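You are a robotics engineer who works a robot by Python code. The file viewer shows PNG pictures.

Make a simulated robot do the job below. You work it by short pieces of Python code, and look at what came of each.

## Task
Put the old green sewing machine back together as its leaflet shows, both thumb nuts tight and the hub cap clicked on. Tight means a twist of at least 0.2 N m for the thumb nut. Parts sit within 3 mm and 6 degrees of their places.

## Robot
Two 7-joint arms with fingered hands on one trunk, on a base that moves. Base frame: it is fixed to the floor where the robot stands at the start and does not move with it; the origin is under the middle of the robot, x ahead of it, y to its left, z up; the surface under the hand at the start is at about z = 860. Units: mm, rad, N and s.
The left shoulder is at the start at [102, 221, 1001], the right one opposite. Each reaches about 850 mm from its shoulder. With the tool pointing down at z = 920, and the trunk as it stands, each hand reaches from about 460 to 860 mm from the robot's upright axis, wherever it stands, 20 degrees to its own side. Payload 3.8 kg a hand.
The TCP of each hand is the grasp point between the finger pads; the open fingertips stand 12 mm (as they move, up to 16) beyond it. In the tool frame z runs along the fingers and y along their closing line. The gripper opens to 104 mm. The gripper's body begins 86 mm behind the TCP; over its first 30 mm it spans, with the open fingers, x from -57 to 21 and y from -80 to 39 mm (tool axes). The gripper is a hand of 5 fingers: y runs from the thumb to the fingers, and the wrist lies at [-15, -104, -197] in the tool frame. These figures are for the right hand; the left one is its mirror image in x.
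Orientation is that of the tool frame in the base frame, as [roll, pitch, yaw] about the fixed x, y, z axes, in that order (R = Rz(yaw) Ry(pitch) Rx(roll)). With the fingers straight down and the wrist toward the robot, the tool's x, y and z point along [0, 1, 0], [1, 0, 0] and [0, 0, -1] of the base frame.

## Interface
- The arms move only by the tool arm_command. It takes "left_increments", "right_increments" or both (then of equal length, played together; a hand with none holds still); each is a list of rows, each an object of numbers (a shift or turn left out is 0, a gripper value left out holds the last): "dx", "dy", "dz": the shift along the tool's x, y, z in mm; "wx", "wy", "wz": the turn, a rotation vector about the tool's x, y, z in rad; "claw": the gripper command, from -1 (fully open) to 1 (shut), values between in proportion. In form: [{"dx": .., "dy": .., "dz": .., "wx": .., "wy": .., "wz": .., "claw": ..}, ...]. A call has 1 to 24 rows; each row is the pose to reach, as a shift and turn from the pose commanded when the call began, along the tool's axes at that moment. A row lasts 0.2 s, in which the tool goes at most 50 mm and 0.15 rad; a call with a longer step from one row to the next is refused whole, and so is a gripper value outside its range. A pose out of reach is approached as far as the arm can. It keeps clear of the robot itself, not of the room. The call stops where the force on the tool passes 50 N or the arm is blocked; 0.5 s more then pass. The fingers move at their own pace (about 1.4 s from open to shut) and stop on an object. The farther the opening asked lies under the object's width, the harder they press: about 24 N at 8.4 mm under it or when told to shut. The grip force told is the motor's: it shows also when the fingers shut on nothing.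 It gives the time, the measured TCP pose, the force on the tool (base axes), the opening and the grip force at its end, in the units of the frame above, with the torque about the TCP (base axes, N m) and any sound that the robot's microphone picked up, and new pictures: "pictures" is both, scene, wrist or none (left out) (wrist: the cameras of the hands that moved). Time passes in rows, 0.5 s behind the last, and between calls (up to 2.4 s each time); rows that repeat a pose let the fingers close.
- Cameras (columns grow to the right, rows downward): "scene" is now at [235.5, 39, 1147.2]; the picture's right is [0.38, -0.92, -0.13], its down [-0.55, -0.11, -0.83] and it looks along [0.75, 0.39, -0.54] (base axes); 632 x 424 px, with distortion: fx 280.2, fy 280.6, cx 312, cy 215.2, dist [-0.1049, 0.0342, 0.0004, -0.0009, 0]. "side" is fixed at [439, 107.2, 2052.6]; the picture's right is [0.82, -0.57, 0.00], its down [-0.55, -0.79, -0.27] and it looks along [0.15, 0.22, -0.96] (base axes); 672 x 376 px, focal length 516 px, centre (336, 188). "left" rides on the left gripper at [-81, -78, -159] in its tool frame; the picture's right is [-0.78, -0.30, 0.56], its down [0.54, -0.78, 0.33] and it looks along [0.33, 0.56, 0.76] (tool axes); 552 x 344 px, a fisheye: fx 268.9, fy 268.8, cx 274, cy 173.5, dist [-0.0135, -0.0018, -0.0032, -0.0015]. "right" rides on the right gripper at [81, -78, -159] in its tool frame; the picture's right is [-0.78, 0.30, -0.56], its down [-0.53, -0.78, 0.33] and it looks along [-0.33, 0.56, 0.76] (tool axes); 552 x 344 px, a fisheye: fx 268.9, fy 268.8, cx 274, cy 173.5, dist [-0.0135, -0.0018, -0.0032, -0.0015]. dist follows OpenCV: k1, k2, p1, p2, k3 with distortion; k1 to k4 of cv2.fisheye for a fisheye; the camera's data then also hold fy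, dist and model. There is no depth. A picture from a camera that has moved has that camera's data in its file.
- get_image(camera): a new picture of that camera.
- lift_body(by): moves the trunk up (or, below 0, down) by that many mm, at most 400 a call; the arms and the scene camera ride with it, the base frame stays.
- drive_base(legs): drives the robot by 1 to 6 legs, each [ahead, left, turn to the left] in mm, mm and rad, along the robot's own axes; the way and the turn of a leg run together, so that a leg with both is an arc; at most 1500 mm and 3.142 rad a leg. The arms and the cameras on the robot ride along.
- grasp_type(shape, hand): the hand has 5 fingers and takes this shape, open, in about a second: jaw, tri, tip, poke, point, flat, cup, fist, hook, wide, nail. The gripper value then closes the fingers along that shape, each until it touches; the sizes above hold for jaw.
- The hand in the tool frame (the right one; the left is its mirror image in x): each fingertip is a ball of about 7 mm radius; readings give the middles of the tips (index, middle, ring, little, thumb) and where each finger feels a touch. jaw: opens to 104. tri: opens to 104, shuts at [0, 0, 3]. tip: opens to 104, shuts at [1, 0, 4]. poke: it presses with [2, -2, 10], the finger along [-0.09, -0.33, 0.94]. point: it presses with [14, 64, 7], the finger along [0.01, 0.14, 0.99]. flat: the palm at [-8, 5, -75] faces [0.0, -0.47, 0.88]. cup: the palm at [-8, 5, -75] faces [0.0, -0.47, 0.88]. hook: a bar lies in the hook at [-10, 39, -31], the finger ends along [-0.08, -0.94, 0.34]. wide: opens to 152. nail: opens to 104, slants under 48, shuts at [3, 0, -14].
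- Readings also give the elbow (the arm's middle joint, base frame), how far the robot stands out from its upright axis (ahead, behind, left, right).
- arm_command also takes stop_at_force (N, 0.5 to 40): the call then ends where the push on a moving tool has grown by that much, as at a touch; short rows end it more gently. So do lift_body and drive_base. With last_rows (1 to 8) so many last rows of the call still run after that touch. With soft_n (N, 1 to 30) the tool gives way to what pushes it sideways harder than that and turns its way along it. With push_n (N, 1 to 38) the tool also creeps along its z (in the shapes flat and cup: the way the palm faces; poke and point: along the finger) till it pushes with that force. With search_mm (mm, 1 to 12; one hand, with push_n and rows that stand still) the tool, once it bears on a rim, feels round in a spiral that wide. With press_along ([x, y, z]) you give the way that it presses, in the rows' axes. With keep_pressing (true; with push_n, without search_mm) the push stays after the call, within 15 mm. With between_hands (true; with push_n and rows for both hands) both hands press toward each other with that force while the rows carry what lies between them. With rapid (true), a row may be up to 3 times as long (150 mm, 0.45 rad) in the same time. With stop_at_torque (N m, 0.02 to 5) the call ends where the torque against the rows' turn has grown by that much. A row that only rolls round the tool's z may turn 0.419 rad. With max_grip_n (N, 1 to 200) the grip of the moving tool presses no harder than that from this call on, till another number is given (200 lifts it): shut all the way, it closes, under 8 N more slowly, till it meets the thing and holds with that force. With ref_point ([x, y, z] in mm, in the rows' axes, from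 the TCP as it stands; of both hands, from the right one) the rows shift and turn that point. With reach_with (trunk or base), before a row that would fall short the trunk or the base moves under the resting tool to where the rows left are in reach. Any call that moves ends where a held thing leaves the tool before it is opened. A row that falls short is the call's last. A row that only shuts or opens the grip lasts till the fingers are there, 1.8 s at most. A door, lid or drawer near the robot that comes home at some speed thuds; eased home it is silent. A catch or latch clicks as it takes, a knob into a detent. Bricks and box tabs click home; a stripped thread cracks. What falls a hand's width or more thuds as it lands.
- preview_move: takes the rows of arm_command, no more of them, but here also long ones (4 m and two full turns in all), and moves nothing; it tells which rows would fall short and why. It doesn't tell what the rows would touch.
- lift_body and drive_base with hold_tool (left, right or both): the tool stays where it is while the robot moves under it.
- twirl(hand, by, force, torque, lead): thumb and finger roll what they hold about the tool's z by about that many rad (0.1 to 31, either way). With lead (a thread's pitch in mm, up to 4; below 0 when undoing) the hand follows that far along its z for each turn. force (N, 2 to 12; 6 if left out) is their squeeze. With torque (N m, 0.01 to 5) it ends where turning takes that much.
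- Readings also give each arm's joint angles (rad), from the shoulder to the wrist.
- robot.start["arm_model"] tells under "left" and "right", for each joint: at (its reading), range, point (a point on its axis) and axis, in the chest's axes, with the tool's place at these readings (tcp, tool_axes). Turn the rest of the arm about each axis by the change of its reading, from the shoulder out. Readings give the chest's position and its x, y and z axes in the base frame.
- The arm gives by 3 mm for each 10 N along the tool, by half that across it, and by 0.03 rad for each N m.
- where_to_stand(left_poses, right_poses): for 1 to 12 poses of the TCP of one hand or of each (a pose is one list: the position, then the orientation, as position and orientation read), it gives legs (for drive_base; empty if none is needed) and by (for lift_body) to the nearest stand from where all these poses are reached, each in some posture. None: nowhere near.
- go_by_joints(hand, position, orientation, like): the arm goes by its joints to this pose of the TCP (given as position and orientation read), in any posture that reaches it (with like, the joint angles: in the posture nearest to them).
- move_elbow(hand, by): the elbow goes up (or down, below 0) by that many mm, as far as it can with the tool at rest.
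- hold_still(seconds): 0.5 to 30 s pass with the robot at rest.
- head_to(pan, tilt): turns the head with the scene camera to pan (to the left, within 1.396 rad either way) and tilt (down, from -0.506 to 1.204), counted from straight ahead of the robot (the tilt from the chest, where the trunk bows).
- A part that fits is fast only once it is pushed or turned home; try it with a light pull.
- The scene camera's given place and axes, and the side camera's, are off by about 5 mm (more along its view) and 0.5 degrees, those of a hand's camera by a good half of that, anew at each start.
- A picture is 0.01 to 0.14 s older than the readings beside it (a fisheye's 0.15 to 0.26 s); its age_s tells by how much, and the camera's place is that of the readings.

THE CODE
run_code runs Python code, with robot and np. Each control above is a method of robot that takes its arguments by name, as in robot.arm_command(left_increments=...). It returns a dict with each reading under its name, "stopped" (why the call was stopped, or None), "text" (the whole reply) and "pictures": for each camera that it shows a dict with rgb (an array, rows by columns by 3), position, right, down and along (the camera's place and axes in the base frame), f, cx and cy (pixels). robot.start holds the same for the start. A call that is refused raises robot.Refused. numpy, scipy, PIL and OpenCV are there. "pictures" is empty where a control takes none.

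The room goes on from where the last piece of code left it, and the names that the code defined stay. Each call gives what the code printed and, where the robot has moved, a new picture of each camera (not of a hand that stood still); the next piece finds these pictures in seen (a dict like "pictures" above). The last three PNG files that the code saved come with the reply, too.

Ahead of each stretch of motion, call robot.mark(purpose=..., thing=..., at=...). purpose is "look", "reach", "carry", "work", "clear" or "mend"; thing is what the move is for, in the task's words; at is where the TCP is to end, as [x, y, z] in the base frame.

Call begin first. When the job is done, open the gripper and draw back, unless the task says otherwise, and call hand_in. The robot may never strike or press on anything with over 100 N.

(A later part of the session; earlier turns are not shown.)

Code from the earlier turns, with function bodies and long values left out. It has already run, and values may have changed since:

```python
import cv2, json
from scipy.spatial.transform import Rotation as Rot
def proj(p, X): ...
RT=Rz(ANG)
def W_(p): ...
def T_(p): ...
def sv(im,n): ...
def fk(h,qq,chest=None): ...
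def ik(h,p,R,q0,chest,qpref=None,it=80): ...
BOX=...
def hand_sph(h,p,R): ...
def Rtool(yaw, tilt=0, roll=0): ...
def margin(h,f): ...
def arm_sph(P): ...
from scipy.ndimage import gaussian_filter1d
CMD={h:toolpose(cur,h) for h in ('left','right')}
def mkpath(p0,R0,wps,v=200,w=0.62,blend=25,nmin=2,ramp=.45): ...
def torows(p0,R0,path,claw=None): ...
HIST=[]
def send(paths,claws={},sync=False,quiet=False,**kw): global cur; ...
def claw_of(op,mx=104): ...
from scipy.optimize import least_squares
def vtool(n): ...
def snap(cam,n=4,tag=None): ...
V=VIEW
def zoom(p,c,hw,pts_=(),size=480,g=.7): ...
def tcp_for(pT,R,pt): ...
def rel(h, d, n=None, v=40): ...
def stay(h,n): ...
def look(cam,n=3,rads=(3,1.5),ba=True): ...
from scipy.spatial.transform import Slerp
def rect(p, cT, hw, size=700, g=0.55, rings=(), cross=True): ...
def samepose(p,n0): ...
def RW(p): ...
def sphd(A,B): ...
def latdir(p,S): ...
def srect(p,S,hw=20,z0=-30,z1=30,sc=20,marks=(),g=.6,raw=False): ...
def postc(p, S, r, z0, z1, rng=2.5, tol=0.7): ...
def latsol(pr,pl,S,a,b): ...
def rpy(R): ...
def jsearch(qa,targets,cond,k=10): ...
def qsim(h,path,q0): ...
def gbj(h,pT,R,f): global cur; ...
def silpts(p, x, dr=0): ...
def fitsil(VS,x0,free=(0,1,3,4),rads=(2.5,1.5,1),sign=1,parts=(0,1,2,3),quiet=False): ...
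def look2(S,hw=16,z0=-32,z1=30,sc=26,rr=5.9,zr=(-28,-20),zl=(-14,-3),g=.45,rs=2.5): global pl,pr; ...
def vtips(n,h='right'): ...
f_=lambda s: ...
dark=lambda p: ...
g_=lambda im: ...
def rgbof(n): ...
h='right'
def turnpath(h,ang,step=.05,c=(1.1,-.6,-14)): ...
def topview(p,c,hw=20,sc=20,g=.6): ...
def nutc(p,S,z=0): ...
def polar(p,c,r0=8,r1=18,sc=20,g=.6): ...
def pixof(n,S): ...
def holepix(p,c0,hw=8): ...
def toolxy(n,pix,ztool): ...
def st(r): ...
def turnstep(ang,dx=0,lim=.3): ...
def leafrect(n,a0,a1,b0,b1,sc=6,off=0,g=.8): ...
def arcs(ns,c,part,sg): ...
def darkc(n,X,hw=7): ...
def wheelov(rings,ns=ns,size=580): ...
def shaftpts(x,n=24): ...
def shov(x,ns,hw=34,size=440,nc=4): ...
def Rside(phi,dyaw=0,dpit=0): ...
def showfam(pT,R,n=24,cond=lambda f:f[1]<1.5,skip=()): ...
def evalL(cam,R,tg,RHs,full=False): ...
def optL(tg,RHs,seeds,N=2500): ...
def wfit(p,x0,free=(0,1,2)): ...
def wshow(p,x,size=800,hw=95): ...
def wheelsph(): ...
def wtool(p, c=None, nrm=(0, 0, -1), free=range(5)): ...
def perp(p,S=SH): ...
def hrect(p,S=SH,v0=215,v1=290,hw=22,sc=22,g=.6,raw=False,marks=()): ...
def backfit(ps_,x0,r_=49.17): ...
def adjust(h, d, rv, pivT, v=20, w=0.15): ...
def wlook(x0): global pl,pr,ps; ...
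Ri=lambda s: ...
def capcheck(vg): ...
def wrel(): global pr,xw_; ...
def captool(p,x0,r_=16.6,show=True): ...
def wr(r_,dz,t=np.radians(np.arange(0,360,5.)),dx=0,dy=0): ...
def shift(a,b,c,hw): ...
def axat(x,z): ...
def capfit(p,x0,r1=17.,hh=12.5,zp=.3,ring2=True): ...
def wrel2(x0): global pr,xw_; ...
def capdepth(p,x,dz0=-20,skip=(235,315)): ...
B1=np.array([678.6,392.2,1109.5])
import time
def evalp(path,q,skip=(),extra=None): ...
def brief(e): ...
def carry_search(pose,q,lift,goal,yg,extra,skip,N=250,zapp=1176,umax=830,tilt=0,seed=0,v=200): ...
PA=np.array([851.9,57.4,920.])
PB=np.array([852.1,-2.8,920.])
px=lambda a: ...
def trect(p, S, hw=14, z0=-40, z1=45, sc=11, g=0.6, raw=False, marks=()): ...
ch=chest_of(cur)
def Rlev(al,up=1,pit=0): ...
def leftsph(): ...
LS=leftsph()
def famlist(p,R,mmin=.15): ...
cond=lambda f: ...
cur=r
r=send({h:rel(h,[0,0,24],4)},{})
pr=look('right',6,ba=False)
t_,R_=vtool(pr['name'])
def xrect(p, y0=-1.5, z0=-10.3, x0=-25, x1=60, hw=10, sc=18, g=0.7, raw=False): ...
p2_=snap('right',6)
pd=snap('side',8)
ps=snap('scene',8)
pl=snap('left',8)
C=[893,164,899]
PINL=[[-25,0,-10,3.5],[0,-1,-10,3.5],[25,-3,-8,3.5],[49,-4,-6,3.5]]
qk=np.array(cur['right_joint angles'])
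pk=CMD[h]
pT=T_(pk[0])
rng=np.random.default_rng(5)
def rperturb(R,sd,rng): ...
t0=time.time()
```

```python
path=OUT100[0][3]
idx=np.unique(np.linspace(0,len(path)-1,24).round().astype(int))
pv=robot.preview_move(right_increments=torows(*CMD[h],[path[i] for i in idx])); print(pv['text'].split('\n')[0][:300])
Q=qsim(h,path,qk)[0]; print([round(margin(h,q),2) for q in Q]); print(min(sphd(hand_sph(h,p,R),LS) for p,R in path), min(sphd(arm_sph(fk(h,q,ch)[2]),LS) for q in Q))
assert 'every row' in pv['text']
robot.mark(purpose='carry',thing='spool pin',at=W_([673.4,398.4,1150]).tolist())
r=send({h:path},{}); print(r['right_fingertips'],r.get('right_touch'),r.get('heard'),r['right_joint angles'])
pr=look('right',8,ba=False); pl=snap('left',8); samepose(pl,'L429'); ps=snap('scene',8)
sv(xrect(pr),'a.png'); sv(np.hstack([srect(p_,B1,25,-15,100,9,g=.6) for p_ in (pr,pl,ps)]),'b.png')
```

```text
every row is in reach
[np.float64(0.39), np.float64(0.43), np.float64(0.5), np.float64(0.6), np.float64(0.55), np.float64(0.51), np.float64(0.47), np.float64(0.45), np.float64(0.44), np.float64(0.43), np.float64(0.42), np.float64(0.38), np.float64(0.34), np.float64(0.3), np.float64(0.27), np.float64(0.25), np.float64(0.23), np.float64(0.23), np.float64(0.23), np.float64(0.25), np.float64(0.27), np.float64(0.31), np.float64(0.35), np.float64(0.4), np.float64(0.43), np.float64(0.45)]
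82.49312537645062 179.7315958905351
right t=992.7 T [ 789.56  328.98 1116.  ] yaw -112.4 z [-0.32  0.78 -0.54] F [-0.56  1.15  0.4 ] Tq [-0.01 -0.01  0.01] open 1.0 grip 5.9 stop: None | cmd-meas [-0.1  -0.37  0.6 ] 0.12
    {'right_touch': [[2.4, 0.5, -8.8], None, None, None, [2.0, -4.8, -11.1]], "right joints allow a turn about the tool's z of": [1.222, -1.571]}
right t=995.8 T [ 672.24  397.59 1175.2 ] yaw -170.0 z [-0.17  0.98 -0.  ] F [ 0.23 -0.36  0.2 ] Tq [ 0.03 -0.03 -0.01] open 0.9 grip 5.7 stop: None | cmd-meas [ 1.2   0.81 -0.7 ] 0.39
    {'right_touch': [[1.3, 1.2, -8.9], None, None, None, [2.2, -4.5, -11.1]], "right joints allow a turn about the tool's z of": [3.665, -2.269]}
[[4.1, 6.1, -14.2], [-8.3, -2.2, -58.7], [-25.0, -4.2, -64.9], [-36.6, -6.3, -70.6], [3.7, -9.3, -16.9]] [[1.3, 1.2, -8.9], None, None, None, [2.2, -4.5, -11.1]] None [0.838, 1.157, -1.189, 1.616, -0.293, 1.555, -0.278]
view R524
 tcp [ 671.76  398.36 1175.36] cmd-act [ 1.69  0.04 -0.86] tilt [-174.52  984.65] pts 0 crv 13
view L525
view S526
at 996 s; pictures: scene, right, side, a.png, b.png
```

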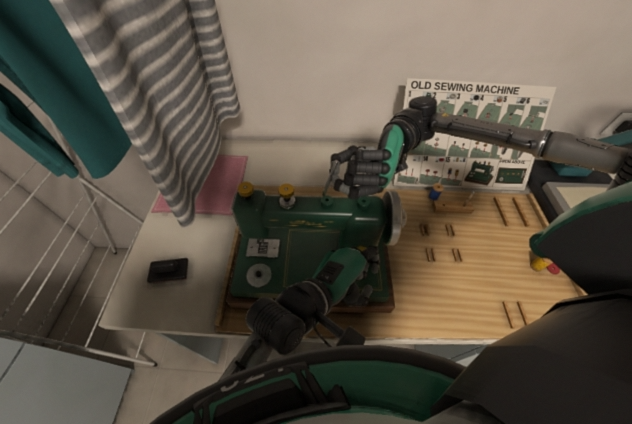

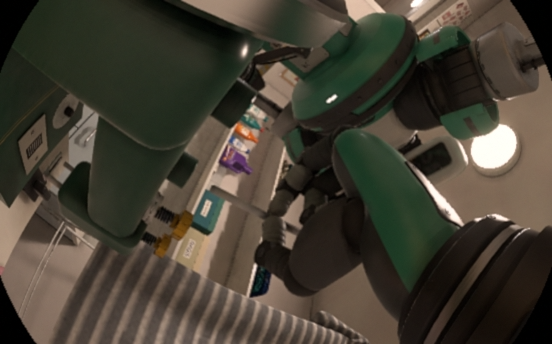

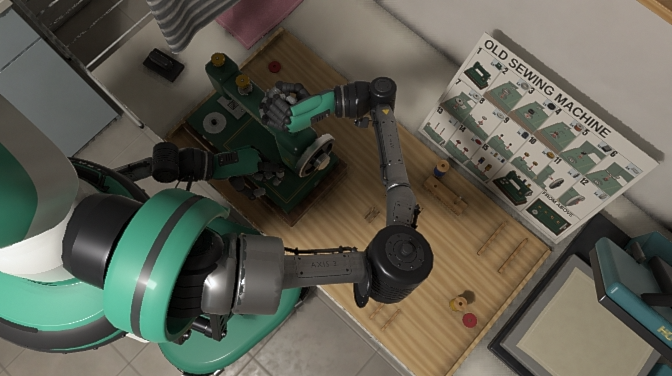

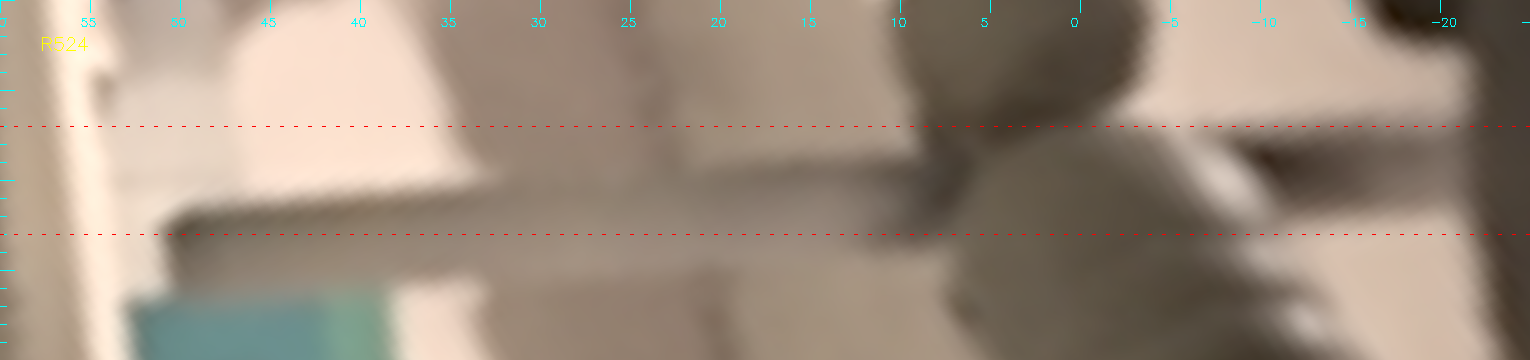

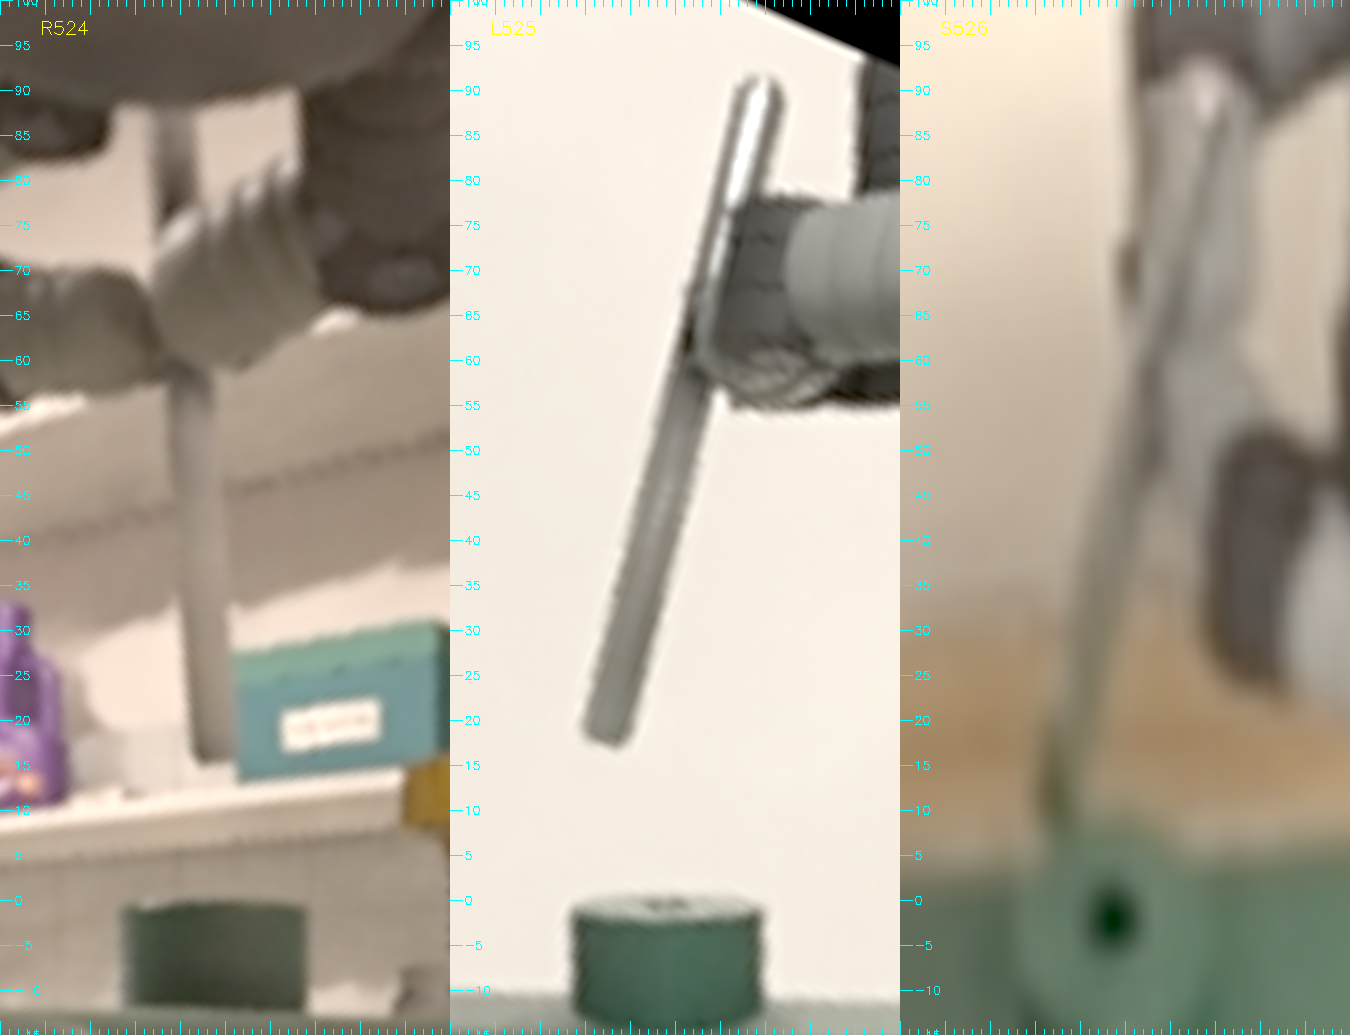

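```python
def pinline(p,S,zs,c0,sl0=0,r_=2.9,rng=2.0,hw=22,tol=.35):
    s,z,im=srect(p,S,hw,min(zs)-3,max(zs)+3,20,raw=True); L=np.log(im+12); out=[]
    for zz in zs:
        rows=np.where(np.abs(z-zz)<=2)[0]
        pf=np.mean([np.stack([np.interp(s,s-sl0*(z[i]-zz),L[i,:,k]) for k in range(3)],1) for i in rows[::4]],0)
        G=np.linalg.norm(np.gradient(gaussian_filter1d(pf,3,axis=0),axis=0),axis=1); cc=c0+sl0*(zz-zs[0])
        C,Rr=np.meshgrid(np.arange(cc-rng,cc+rng,.025),np.arange(r_-tol,r_+tol,.05)); v=np.sqrt(np.interp(C-Rr,s,G)*np.interp(C+Rr,s,G)); i=np.argmax(v); out.append((zz,C.flat[i],Rr.flat[i],v.flat[i]))
    out=np.array(out); so=least_squares(lambda a:a[0]+a[1]*out[:,0]-out[:,1],[c0,sl0],loss='cauchy',f_scale=.1)
    print(p['name'],'line c(z=0) %.2f slope %.3f'%tuple(so.x),'r %.2f'%np.median(out[:,2]),'res',so.fun.round(2)); return so.x
def bosspos(p,S): return postc(p,S,10.7,-9,-4,rng=4,tol=.6)
lr=pinline(pr,B1,[18,22,26,30,35,40,45,50,55],-.8,-.075); ll=pinline(pl,B1,[21,25,30,35,40,45,50],-7,.235,2.8)
br,bl=bosspos(pr,B1),bosspos(pl,B1); print(br,bl,latdir(pr,B1),latdir(pl,B1))
sl=latsol(pr,pl,B1,lr[1],ll[1]); e16=latsol(pr,pl,B1,lr[0]+16.5*lr[1]-br[0],ll[0]+17.5*ll[1]-bl[0]); print('slope',sl,'deg',np.degrees(np.arctan(sl)),'end rel hole',e16)
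```

```text
R524 line c(z=0) 0.17 slope -0.072 r 2.55 res [ 0.02 -0.12  0.24  0.2  -0.26 -0.17  0.02  0.61 -0.  ]
L525 line c(z=0) -12.30 slope 0.245 r 2.70 res [-0.    0.01 -0.01 -0.01  0.02 -0.03  0.02]
(np.float64(-1.2), np.float64(10.15)) (np.float64(-0.85), np.float64(10.25)) [0.81 0.58 0.  ] [ 0.14 -0.99  0.  ]
slope [ 0.08 -0.24  0.  ] deg [  4.59 -13.29   0.  ] end rel hole [-4.49  6.59  0.  ]
at 996 s; pictures: none, as the robot has not moved
```

```python
def upright(sl):
    d=np.array([sl[0],sl[1],1.]); d/=np.linalg.norm(d); a=np.cross(d,[0,0,1]); return np.degrees(np.arcsin(np.linalg.norm(a)))*a/np.linalg.norm(a)
end=B1+e16+[0,0,17]; off=T_(CMD[h][0]-vtool(pr['name'])[0])
path=adjust(h,-e16+[0,0,-11.5],upright(sl),end+off,v=25,w=.2); e=evalp(path,cur['right_joint angles']); print(brief(e))
assert e['ok'] and e['hc'][0]>10
r=send({h:path},{}); print(r.get('right_touch'),r.get('heard'))
def pinlook(S,zb,zs=(4,8,12,17,22,27,32),c=(0,0),sl0=(0,0)):
    global pr,pl
    pr=look('right',8,ba=False); pl=snap('left',8); samepose(pl,'L429')
    sv(np.hstack([srect(p_,S,16,-12,zb+36,min(22,int(1150/(zb+48))),g=.6) for p_ in (pr,pl)]),'b.png')
    br,bl=bosspos(pr,S),bosspos(pl,S); zz=[zb+a for a in zs]
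    lr=pinline(pr,S,zz,br[0]+c[0],sl0[0],2.7,rng=2.5); ll=pinline(pl,S,zz,bl[0]+c[1],sl0[1],2.7,rng=2.5)
    sl=latsol(pr,pl,S,lr[1],ll[1]); a,b=lr[0]+zb*lr[1]-br[0],ll[0]+zb*ll[1]-bl[0]; e=latsol(pr,pl,S,a,b)
    print('boss',br,bl,'lat',round(a,2),round(b,2),'tilt deg',np.degrees(np.arctan(sl))[:2].round(1),'end rel hole',e[:2].round(2)); return sl,e
sl,e_=pinlook(B1,5.5)
```

```text
{'Q': [0.93, 1.18, -1.22, 1.68, -0.47, 1.48, -0.09], 'ok': True, 'mg': 0.45, 'ca': 82.6, 'stp': 0.03, 'hc': (34.0, 'wheel', 25), 'q2': 1.18, 'n': 8}
right t=997.9 T [ 674.31  403.07 1161.4 ] yaw -169.7 z [-0.16  0.96 -0.24] F [ 0.33  0.54 -0.8 ] Tq [ 0.01 -0.    0.04] open 0.9 grip 5.9 stop: None | cmd-meas [-0.17 -0.07  0.06] 0.08
    {'right_touch': [[2.8, 0.5, -8.9], None, None, None, [1.9, -4.1, -11.0]], "right joints allow a turn about the tool's z of": [3.316, -2.443]}
[[2.8, 0.5, -8.9], None, None, None, [1.9, -4.1, -11.0]] None
view R527
 tcp [ 673.46  403.52 1161.83] cmd-act [ 0.68 -0.52 -0.37] tilt [-164.19  956.74] pts 1 crv 30
view L528
R527 line c(z=0) 0.03 slope 0.001 r 2.60 res [-0.01  0.04  0.04 -0.11 -0.2  -1.1   0.05]
L528 line c(z=0) -1.06 slope 0.005 r 2.60 res [-0.06  0.01  0.03  0.01  0.04 -0.04 -0.01]
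boss (np.float64(-0.4), np.float64(10.2)) (np.float64(-0.7), np.float64(10.3)) lat 0.44 -0.33 tilt deg [ 0.2 -0.3] end rel hole [0.27 0.37]
at 998 s; pictures: scene, right, side, b.png
```

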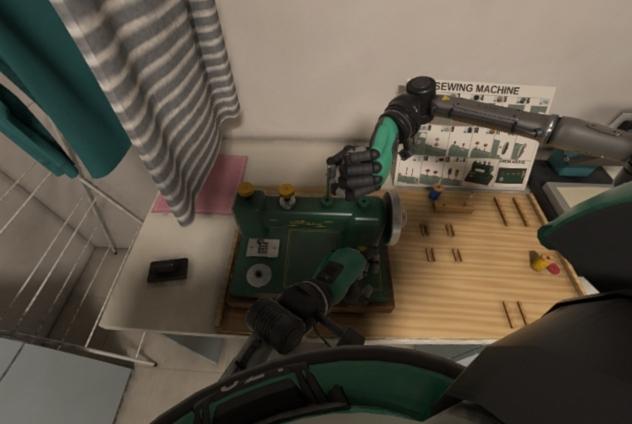

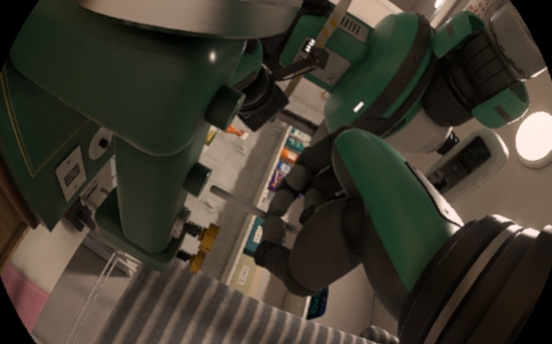

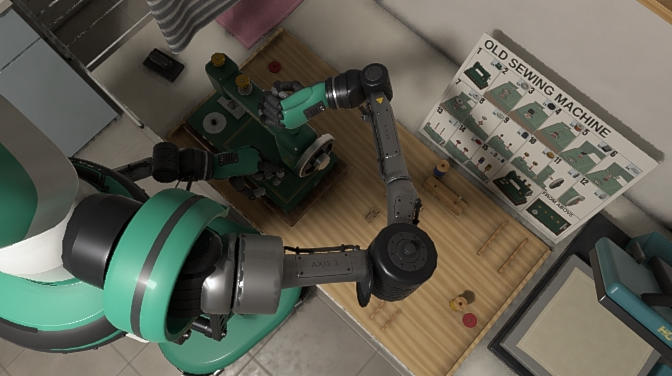

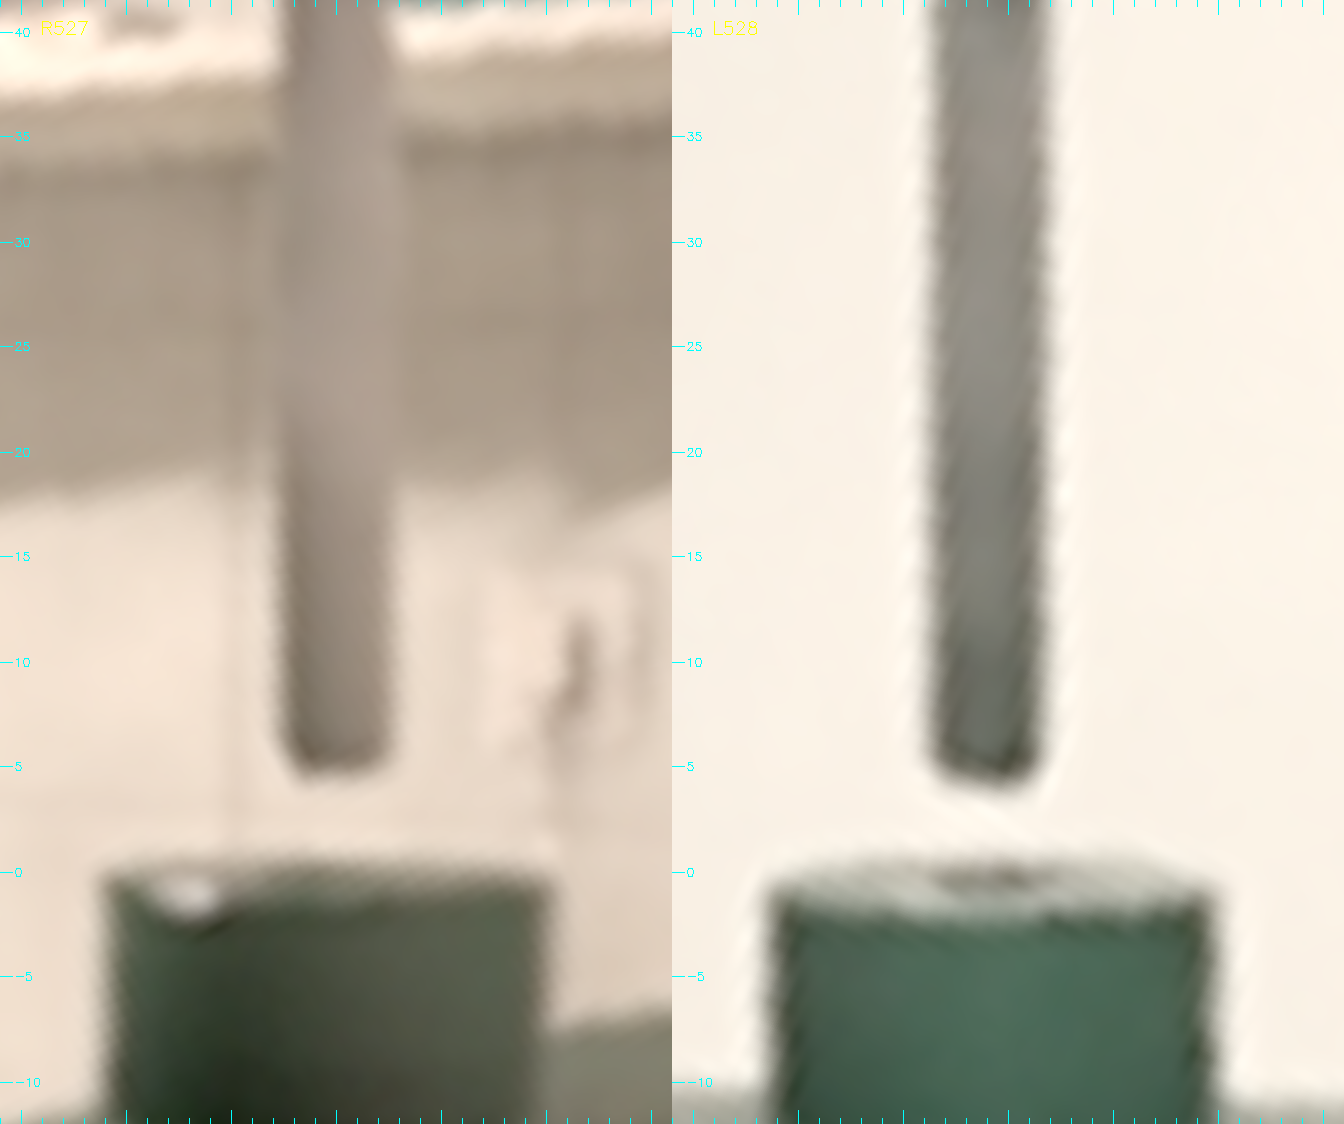

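```python
r=send({h:rel(h,[-e_[0],-e_[1],-3.6],3)},{})
sl,e_=pinlook(B1,1.5)
```

```text
right t=998.8 T [ 673.84  402.36 1157.9 ] yaw -169.7 z [-0.16  0.96 -0.24] F [ 0.1  -0.02 -0.3 ] Tq [-0.02  0.01 -0.02] open 0.0 grip 6.0 stop: None | cmd-meas [ 0.03  0.27 -0.04] 0.08
    {'right_touch': [[1.2, 1.0, -7.5], None, None, None, [2.0, -4.3, -11.3]], "right joints allow a turn about the tool's z of": [3.316, -2.443]}
view R529
 tcp [ 673.25  402.76 1158.45] cmd-act [ 0.62 -0.13 -0.59] tilt [-163.66  956.72] pts 1 crv 37
view L530
R529 line c(z=0) -0.21 slope -0.010 r 2.65 res [ 0.03 -0.01 -0.05  0.06 -0.19 -0.29  0.06]
L530 line c(z=0) -1.16 slope 0.018 r 2.65 res [ 0.04 -0.04 -0.02  0.02  0.01 -0.05  0.03]
boss (np.float64(-0.0), np.float64(10.15)) (np.float64(-0.7), np.float64(10.3)) lat -0.23 -0.43 tilt deg [ 0. -1.] end rel hole [-0.53  0.36]
at 999 s; pictures: scene, right, side, b.png
```

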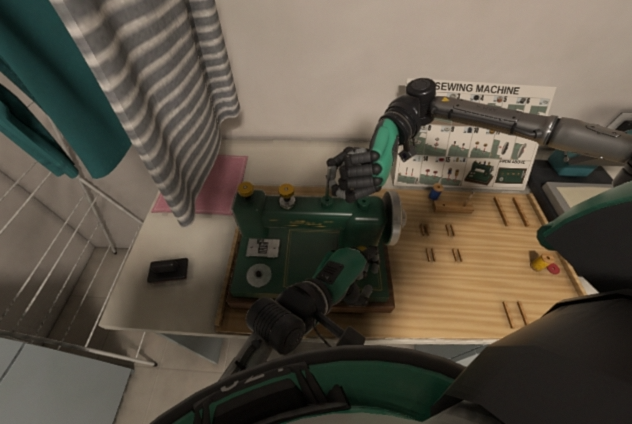

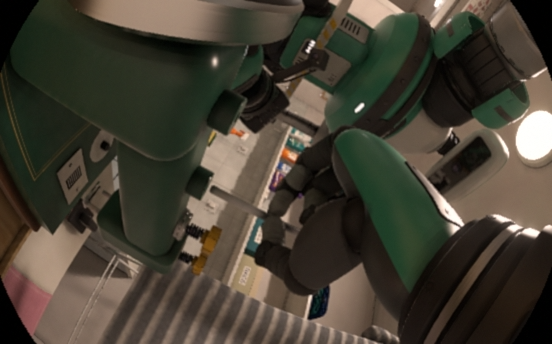

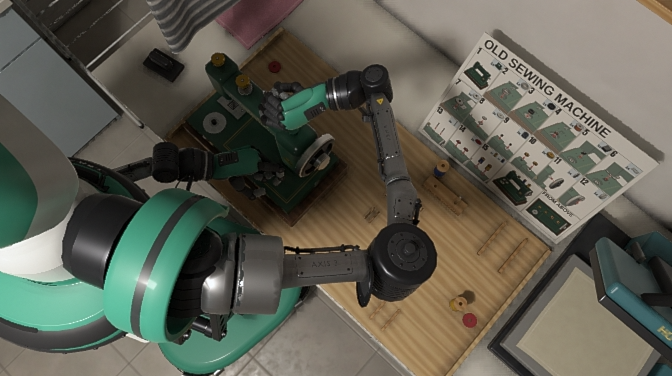

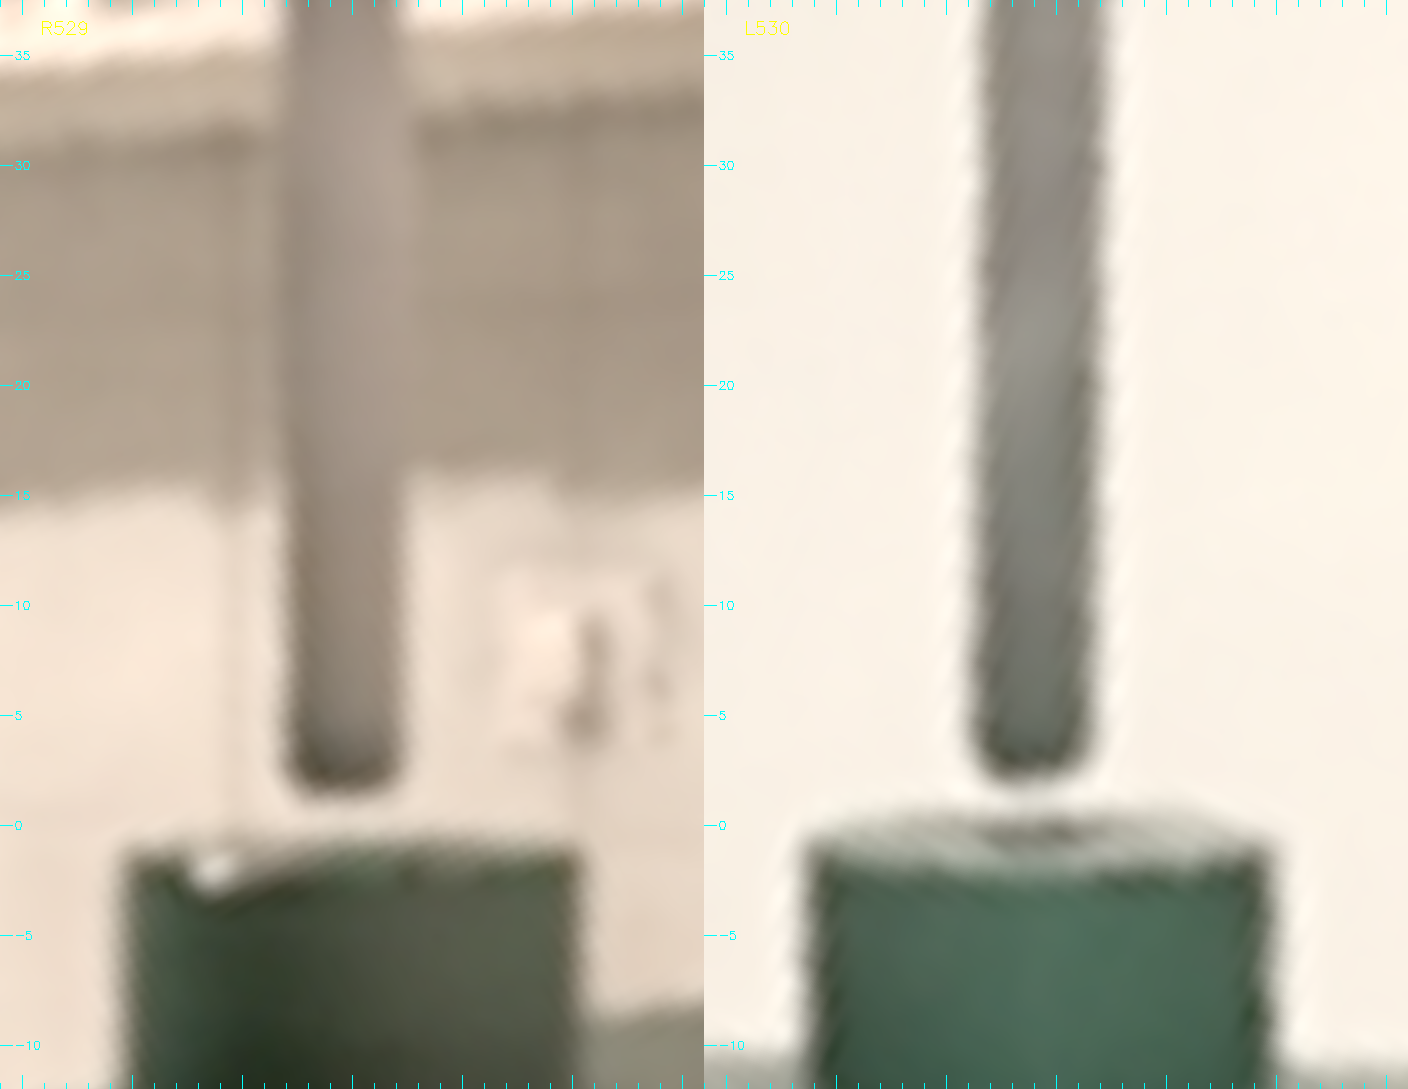

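```python
d=np.array([.4,-.42,0])
path=rel(h,d+[0,0,-1],1)+[(CMD[h][0]+W_(d+[0,0,-z]),CMD[h][1]) for z in (2.2,3.6,5.5,7.5,9.5)]
r=send({h:path},{},stop_at_force=3); print(r.get('right_touch'),r.get('heard'))
sl,e_=pinlook(B1,0,zs=(4,8,12,17,22,27))
sv(np.hstack([srect(p_,B1,25,-15,90,9,g=.6) for p_ in (pr,pl)]),'a.png')
```

```text
right t=1000.4 T [ 673.98  401.61 1148.2 ] yaw -169.7 z [-0.16  0.96 -0.24] F [ 0.61  0.89 -0.8 ] Tq [0.01 0.01 0.04] open 0.0 grip 5.2 stop: None | cmd-meas [0.29 0.6  0.16] 0.08
    {'right_touch': [[0.8, 1.5, -8.5], None, None, None, [2.2, -4.3, -11.5]], "right joints allow a turn about the tool's z of": [3.316, -2.269]}
[[0.8, 1.5, -8.5], None, None, None, [2.2, -4.3, -11.5]] None
view R531
 tcp [ 673.34  401.68 1148.22] cmd-act [0.93 0.53 0.14] tilt [-164.28  956.73] pts 1 crv 23
view L532
R531 line c(z=0) -1.46 slope 0.017 r 2.38 res [-0.6  -0.03  0.12  0.33 -0.29 -0.  ]
L532 line c(z=0) -0.86 slope 0.018 r 2.62 res [ 0.01 -0.01  0.01  0.   -0.06  0.04]
boss (np.float64(-1.15), np.float64(10.15)) (np.float64(-0.75), np.float64(10.3)) lat -0.31 -0.11 tilt deg [ 1.8 -0.8] end rel hole [-0.42  0.05]
at 1000 s; pictures: scene, right, side, b.png, a.png
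```

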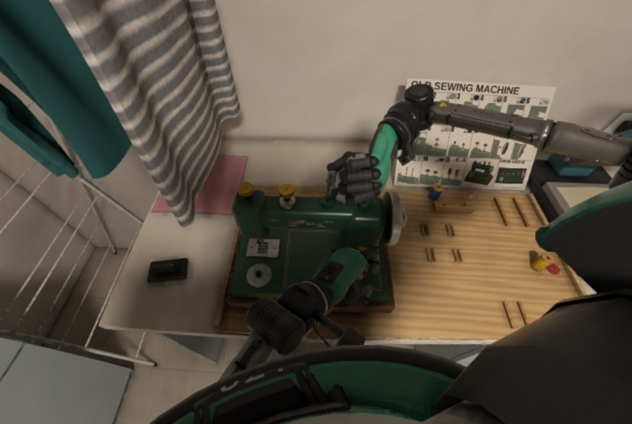

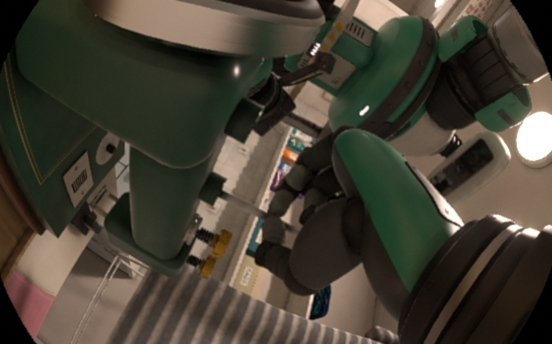

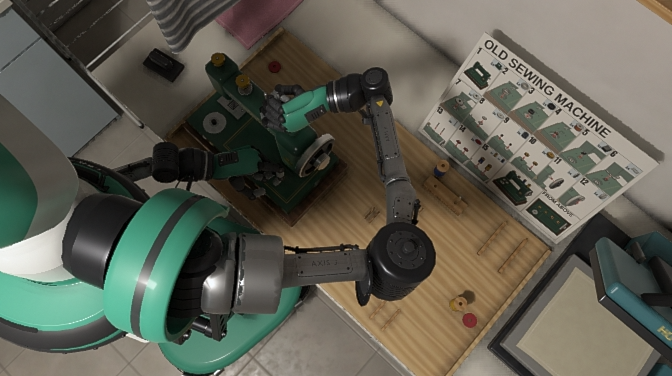

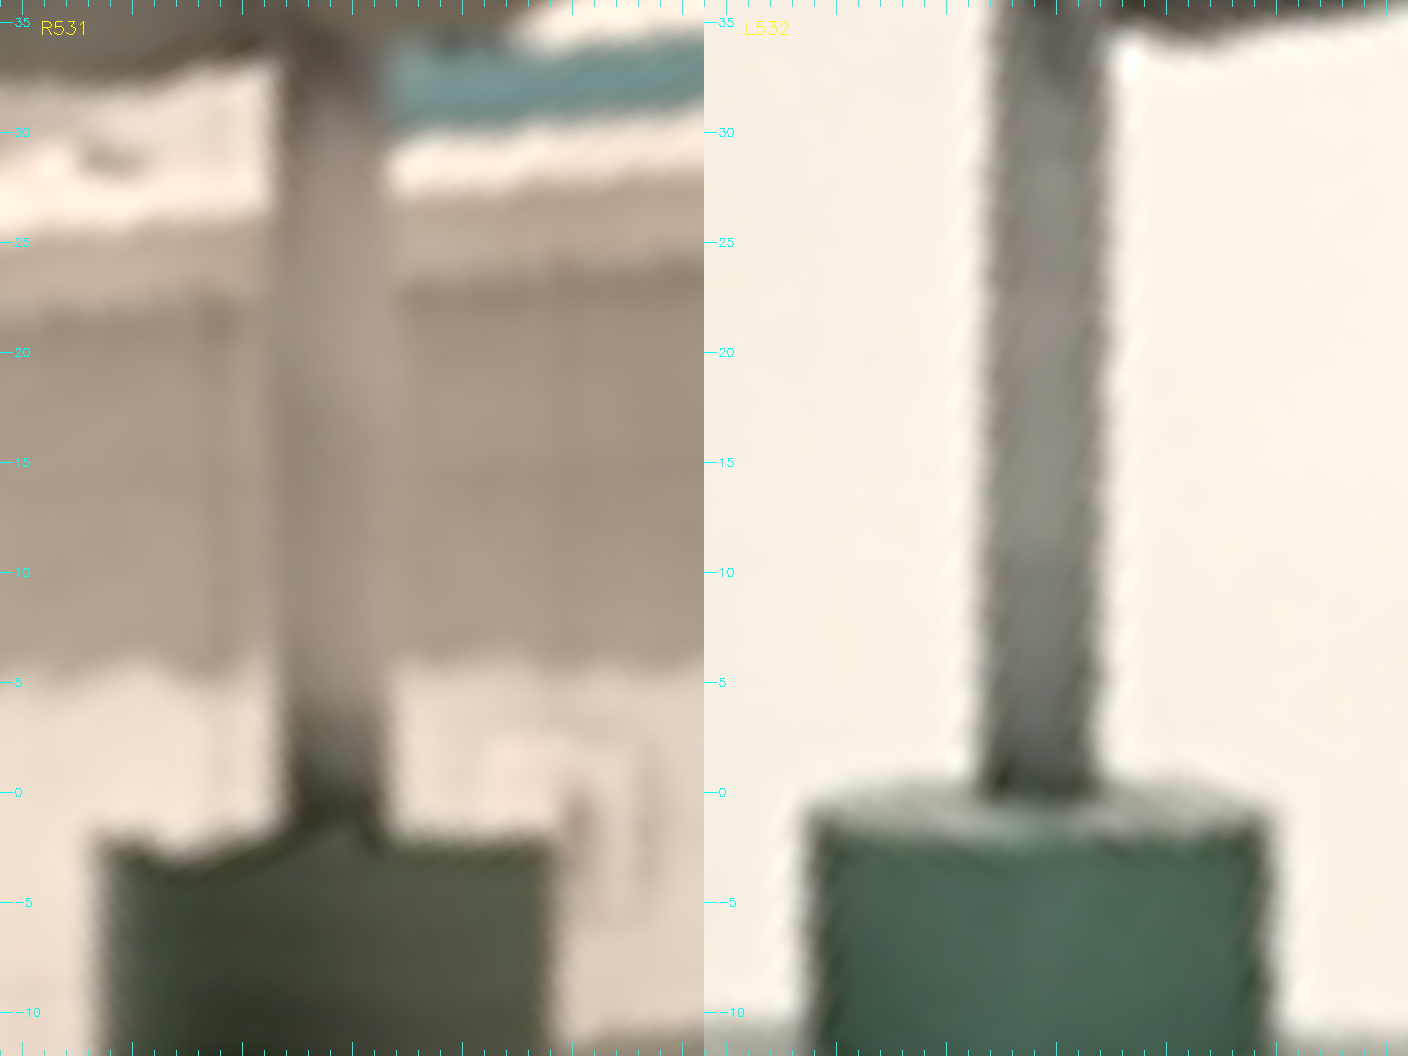

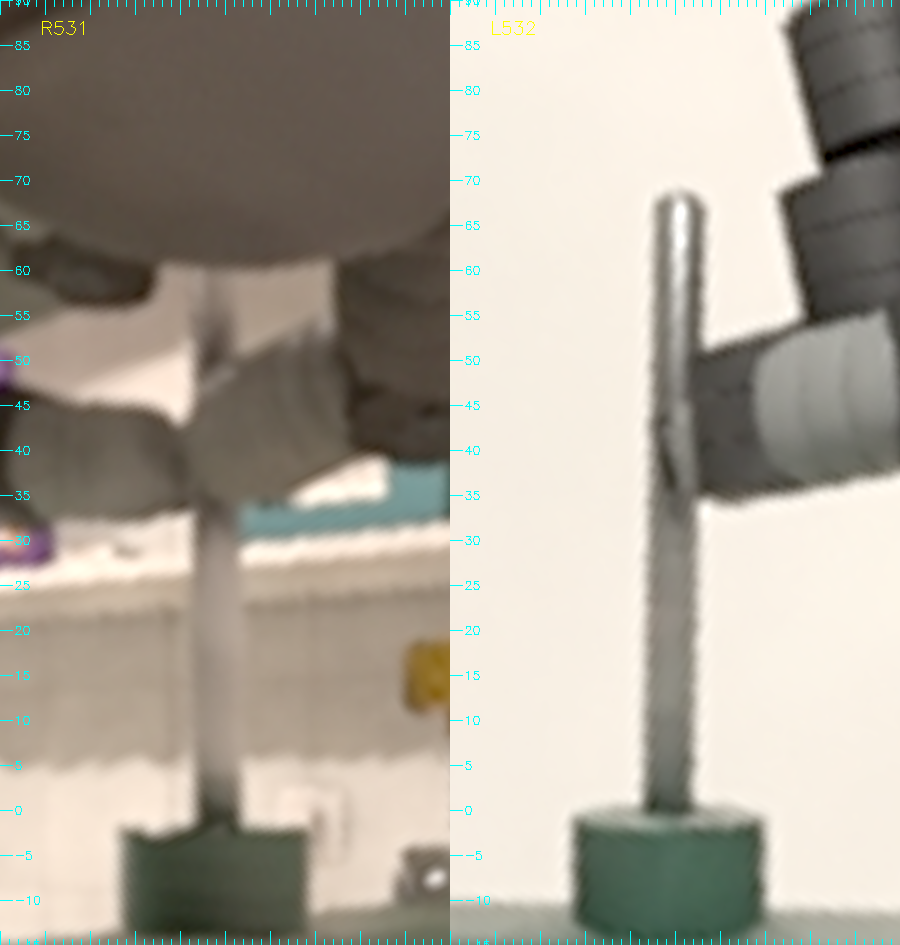

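```python
path=rel(h,[-.3,.4,-13],7); print(brief(evalp(path,cur['right_joint angles'])))
r=send({h:path},{},stop_at_force=2.5); print(r.get('right_touch'),r.get('heard'))
pr=look('right',8,ba=False); pl=snap('left',8); samepose(pl,'L429')
sv(np.hstack([srect(p_,B1,25,-15,80,10,g=.6) for p_ in (pr,pl)]),'a.png')
```

```text
{'Q': [0.89, 1.15, -1.23, 1.64, -0.49, 1.48, -0.14], 'ok': True, 'mg': 0.53, 'ca': 83.9, 'stp': 0.0, 'hc': (23.3, 'boss2', 10), 'q2': 1.16, 'n': 7}
right t=1001.9 T [ 674.27  401.54 1145.3 ] yaw -169.8 z [-0.16  0.96 -0.24] F [ 0.58 -1.05 -0.3 ] Tq [-0.02  0.    0.03] open 0.0 grip 5.5 stop: stopped in row 5 (right hand): the force on the tool changed by as much as was asked; the commanded pose now lies on the row's line, as far along as the tool got | cmd-meas [-0.3   1.07 -9.94] 0.23
    {'right_touch': [[0.0, 0.6, -7.7], None, None, None, [-0.5, -5.0, -8.7]], "right joints allow a turn about the tool's z of": [3.316, -2.269], 'stopped in row 5 (right hand)': "the force on the tool changed by as much as was asked; the commanded pose now lies on the row's line, as far along as the tool got"}
[[0.0, 0.6, -7.7], None, None, None, [-0.5, -5.0, -8.7]] None
view R533
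 tcp [ 673.28  402.34 1144.85] cmd-act [ 0.99 -0.8   0.45] tilt [-163.3   956.66] pts 1 crv 23
view L534
at 1002 s; pictures: scene, right, side, a.png
```

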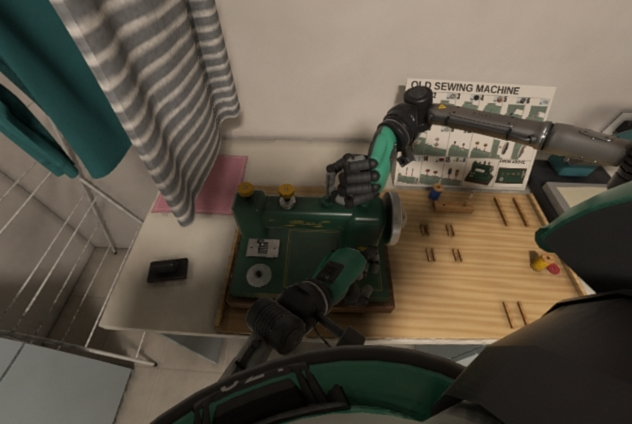

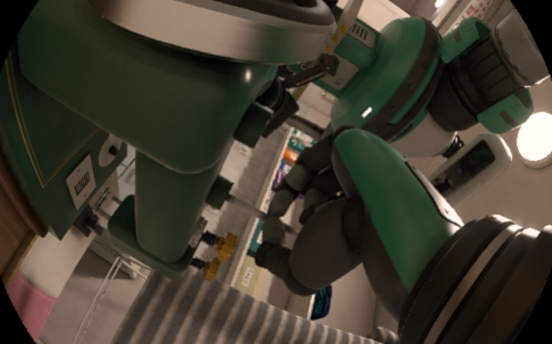

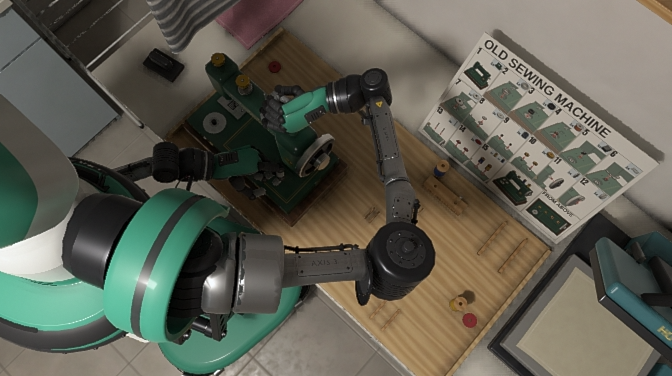

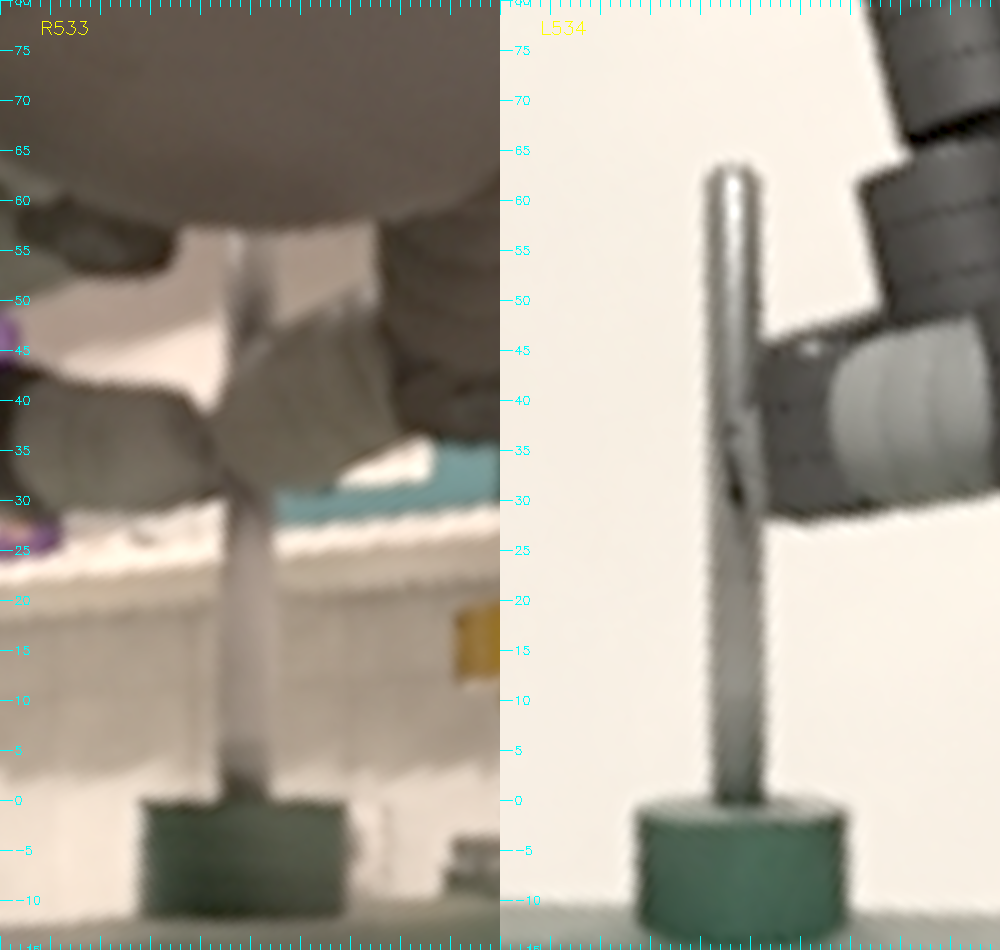

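```python
BOX['pin1']=[np.array([675,388.5,1105.]),np.array([682,396,1174.])]
A=np.array([[x_['right_fingertips'][0],x_['right_fingertips'][4]] for x_ in HIST if x_['right_shape']=='nail' and x_['right_opening']<12 and 2<x_['right_finger_force']<9]); U_=[np.unique(A[:,i],axis=0) for i in (0,1)]; print([ (u.mean(0).round(2),len(u)) for u in U_])
qk=np.array(cur['right_joint angles']); pk=CMD[h]; pT=T_(pk[0]); zt=(RT.T@pk[1])[:,2]; rng=np.random.default_rng(7)
back=pT-zt*28+[0,0,6]
def fastq(path,q): 
    Q=[]; 
    for p,R in path:
        q,o=ik(h,p,R,q,ch,it=15)
        if not o: return None
        Q.append(q)
    return np.array(Q)
out=[]; t0=time.time()
for i in range(160):
    yaw=rng.choice([62,68,74]); RG=Rtool(yaw); S_=Slerp([0,1],Rot.from_matrix([pk[1],RG]))
    m1=np.array([rng.uniform(730,830),rng.uniform(180,330),rng.uniform(1120,1200)]); s1=rng.uniform(.15,.6)
    m2=np.array([rng.uniform(800,860),rng.uniform(20,140),rng.uniform(1000,1100)]); s2=rng.uniform(max(s1,.6),1)
    wp=[(back,pk[1]),(m1,rperturb(S_(s1).as_matrix(),.15,rng)),(m2,rperturb(S_(s2).as_matrix(),.08,rng)),(np.array([853,-3,965.]),RG)]
    path=mkpath(*pk,[(W_(a),b) for a,b in wp],v=200,w=.62,blend=25)
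    Q=fastq(path,qk)
    if Q is None or Q[:,1].max()>1.45: continue
    e=evalp(path[2:],Q[1],('pinB',))
    out.append((e['stp']*3+max(0,.35-e['mg'])*4+max(0,25-e['hc'][0])/8+max(0,40-e['ca'])/10+len(path)/15+max(0,e['q2']-1.3)*4,wp,brief(e),path,yaw))
out.sort(key=lambda a:a[0]); print(len(out),time.time()-t0)
for c,wp,e,path,yaw in out[:5]: print(round(c,2),yaw,[a.round().tolist() for a,b in wp],e,len(path))
OUTB=out
```

```text
[(array([  3.37,   9.12, -13.66]), 8), (array([  2.87, -11.82, -15.27]), 9)]
9 6.166288614273071
2.06 74 [[679.0, 375.0, 1158.0], [829.0, 190.0, 1149.0], [840.0, 28.0, 1040.0], [853.0, -3.0, 965.0]] {'Q': [0.88, 1.29, -1.45, 0.76, -0.56, 1.14, 1.29], 'ok': True, 'mg': 0.35, 'ca': 99.3, 'stp': 0.11, 'hc': (43.1, 'wheel', 24), 'q2': 1.35, 'n': 21} 23
2.54 74 [[679.0, 375.0, 1158.0], [807.0, 250.0, 1180.0], [828.0, 119.0, 1004.0], [853.0, -3.0, 965.0]] {'Q': [0.9, 1.29, -1.49, 0.76, -0.54, 1.14, 1.29], 'ok': True, 'mg': 0.23, 'ca': 121.2, 'stp': 0.11, 'hc': (46.9, 'boss2', 15), 'q2': 1.35, 'n': 21} 23
2.66 68 [[679.0, 375.0, 1158.0], [762.0, 275.0, 1135.0], [842.0, 111.0, 1030.0], [853.0, -3.0, 965.0]] {'Q': [0.83, 1.35, -1.41, 0.86, -0.55, 1.04, 1.38], 'ok': True, 'mg': 0.48, 'ca': 122.0, 'stp': 0.11, 'hc': (23.4, 'wheel', 15), 'q2': 1.45, 'n': 21} 23
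2.87 62 [[679.0, 375.0, 1158.0], [802.0, 284.0, 1154.0], [845.0, 60.0, 1008.0], [853.0, -3.0, 965.0]] {'Q': [0.87, 1.4, -1.49, 0.95, -0.49, 0.93, 1.45], 'ok': True, 'mg': 0.49, 'ca': 109.9, 'stp': 0.17, 'hc': (43.1, 'boss2', 15), 'q2': 1.44, 'n': 25} 27
2.98 68 [[679.0, 375.0, 1158.0], [761.0, 268.0, 1160.0], [845.0, 109.0, 1015.0], [853.0, -3.0, 965.0]] {'Q': [0.88, 1.35, -1.49, 0.86, -0.52, 1.03, 1.37], 'ok': True, 'mg': 0.17, 'ca': 122.1, 'stp': 0.15, 'hc': (42.5, 'wheel', 15), 'q2': 1.37, 'n': 21} 23
at 1002 s; pictures: none, as the robot has not moved
```

```python
robot.mark(purpose='clear',thing='spool pin',at=W_(back).tolist())
r=send({h:stay(h,1)},{h:claw_of(22)})
path=OUTB[0][3]
r=send({h:path[:3]},{h:claw_of(22)})
robot.mark(purpose='reach',thing='second spool pin',at=W_([855,-3,918]).tolist())
r=send({h:path[3:]},{h:claw_of(18)}); print(r['right_joint angles'],r['right_fingertips'])
pr=look('right',6,ba=False); pl=snap('left',6); samepose(pl,'L429')
sv(np.hstack([srect(pl,B1,25,-15,75,10,g=.6),srect(pr,PB,25,-45,45,10)]),'a.png'); sv(np.hstack([rect(pr,[PB[0],PB[1],891],10,500,.8,[4.]),rect(pr,[PA[0],PA[1],891],10,500,.8,[4.])]),'b.png')
```

```text
right t=1003.4 T [ 674.07  401.58 1145.5 ] yaw -169.7 z [-0.16  0.96 -0.24] F [-0.35  0.28 -0.6 ] Tq [-0.   -0.01 -0.02] open 21.8 grip 0.0 stop: None | cmd-meas [ 0.2  -0.04 -0.2 ] 0.16
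    {'left_mean force': [-0.13, 0.05, -0.13], 'right_mean force': [-0.08, -0.03, 0.09], "right joints allow a turn about the tool's z of": [3.316, -2.269]}
right t=1004.6 T [ 694.    357.06 1155.3 ] yaw -174.0 z [-0.12  0.94 -0.3 ] F [ 0.06 -0.63 -0.6 ] Tq [ 0.01  0.01 -0.04] open 21.9 grip 0.0 stop: None | cmd-meas [ 0.05 -1.    1.9 ] 0.36
    {"right joints allow a turn about the tool's z of": [3.316, -2.618]}
right t=1008.9 T [853.13  -1.74 962.8 ] yaw 73.9 z [-0.  0. -1.] F [-0.56  0.23  0.  ] Tq [0.   0.   0.01] open 17.8 grip 0.0 stop: None | cmd-meas [-0.13 -1.26  2.2 ] 0.29
    {"right joints allow a turn about the tool's z of": [0.873, -0.175]}
[0.819, 1.286, -1.349, 0.766, -0.606, 1.15, 1.311] [[2.9, 16.7, -12.8], [-8.6, -4.4, -46.8], [-25.3, -7.3, -56.3], [-36.8, -8.2, -62.2], [2.3, -16.4, -14.6]]
view R535
 tcp [852.64  -1.06 962.51] cmd-act [ 0.36 -1.94  2.49] tilt [-3.    4.53] pts 2 crv 0
view L536
at 1009 s; pictures: scene, right, side, a.png, b.png
```

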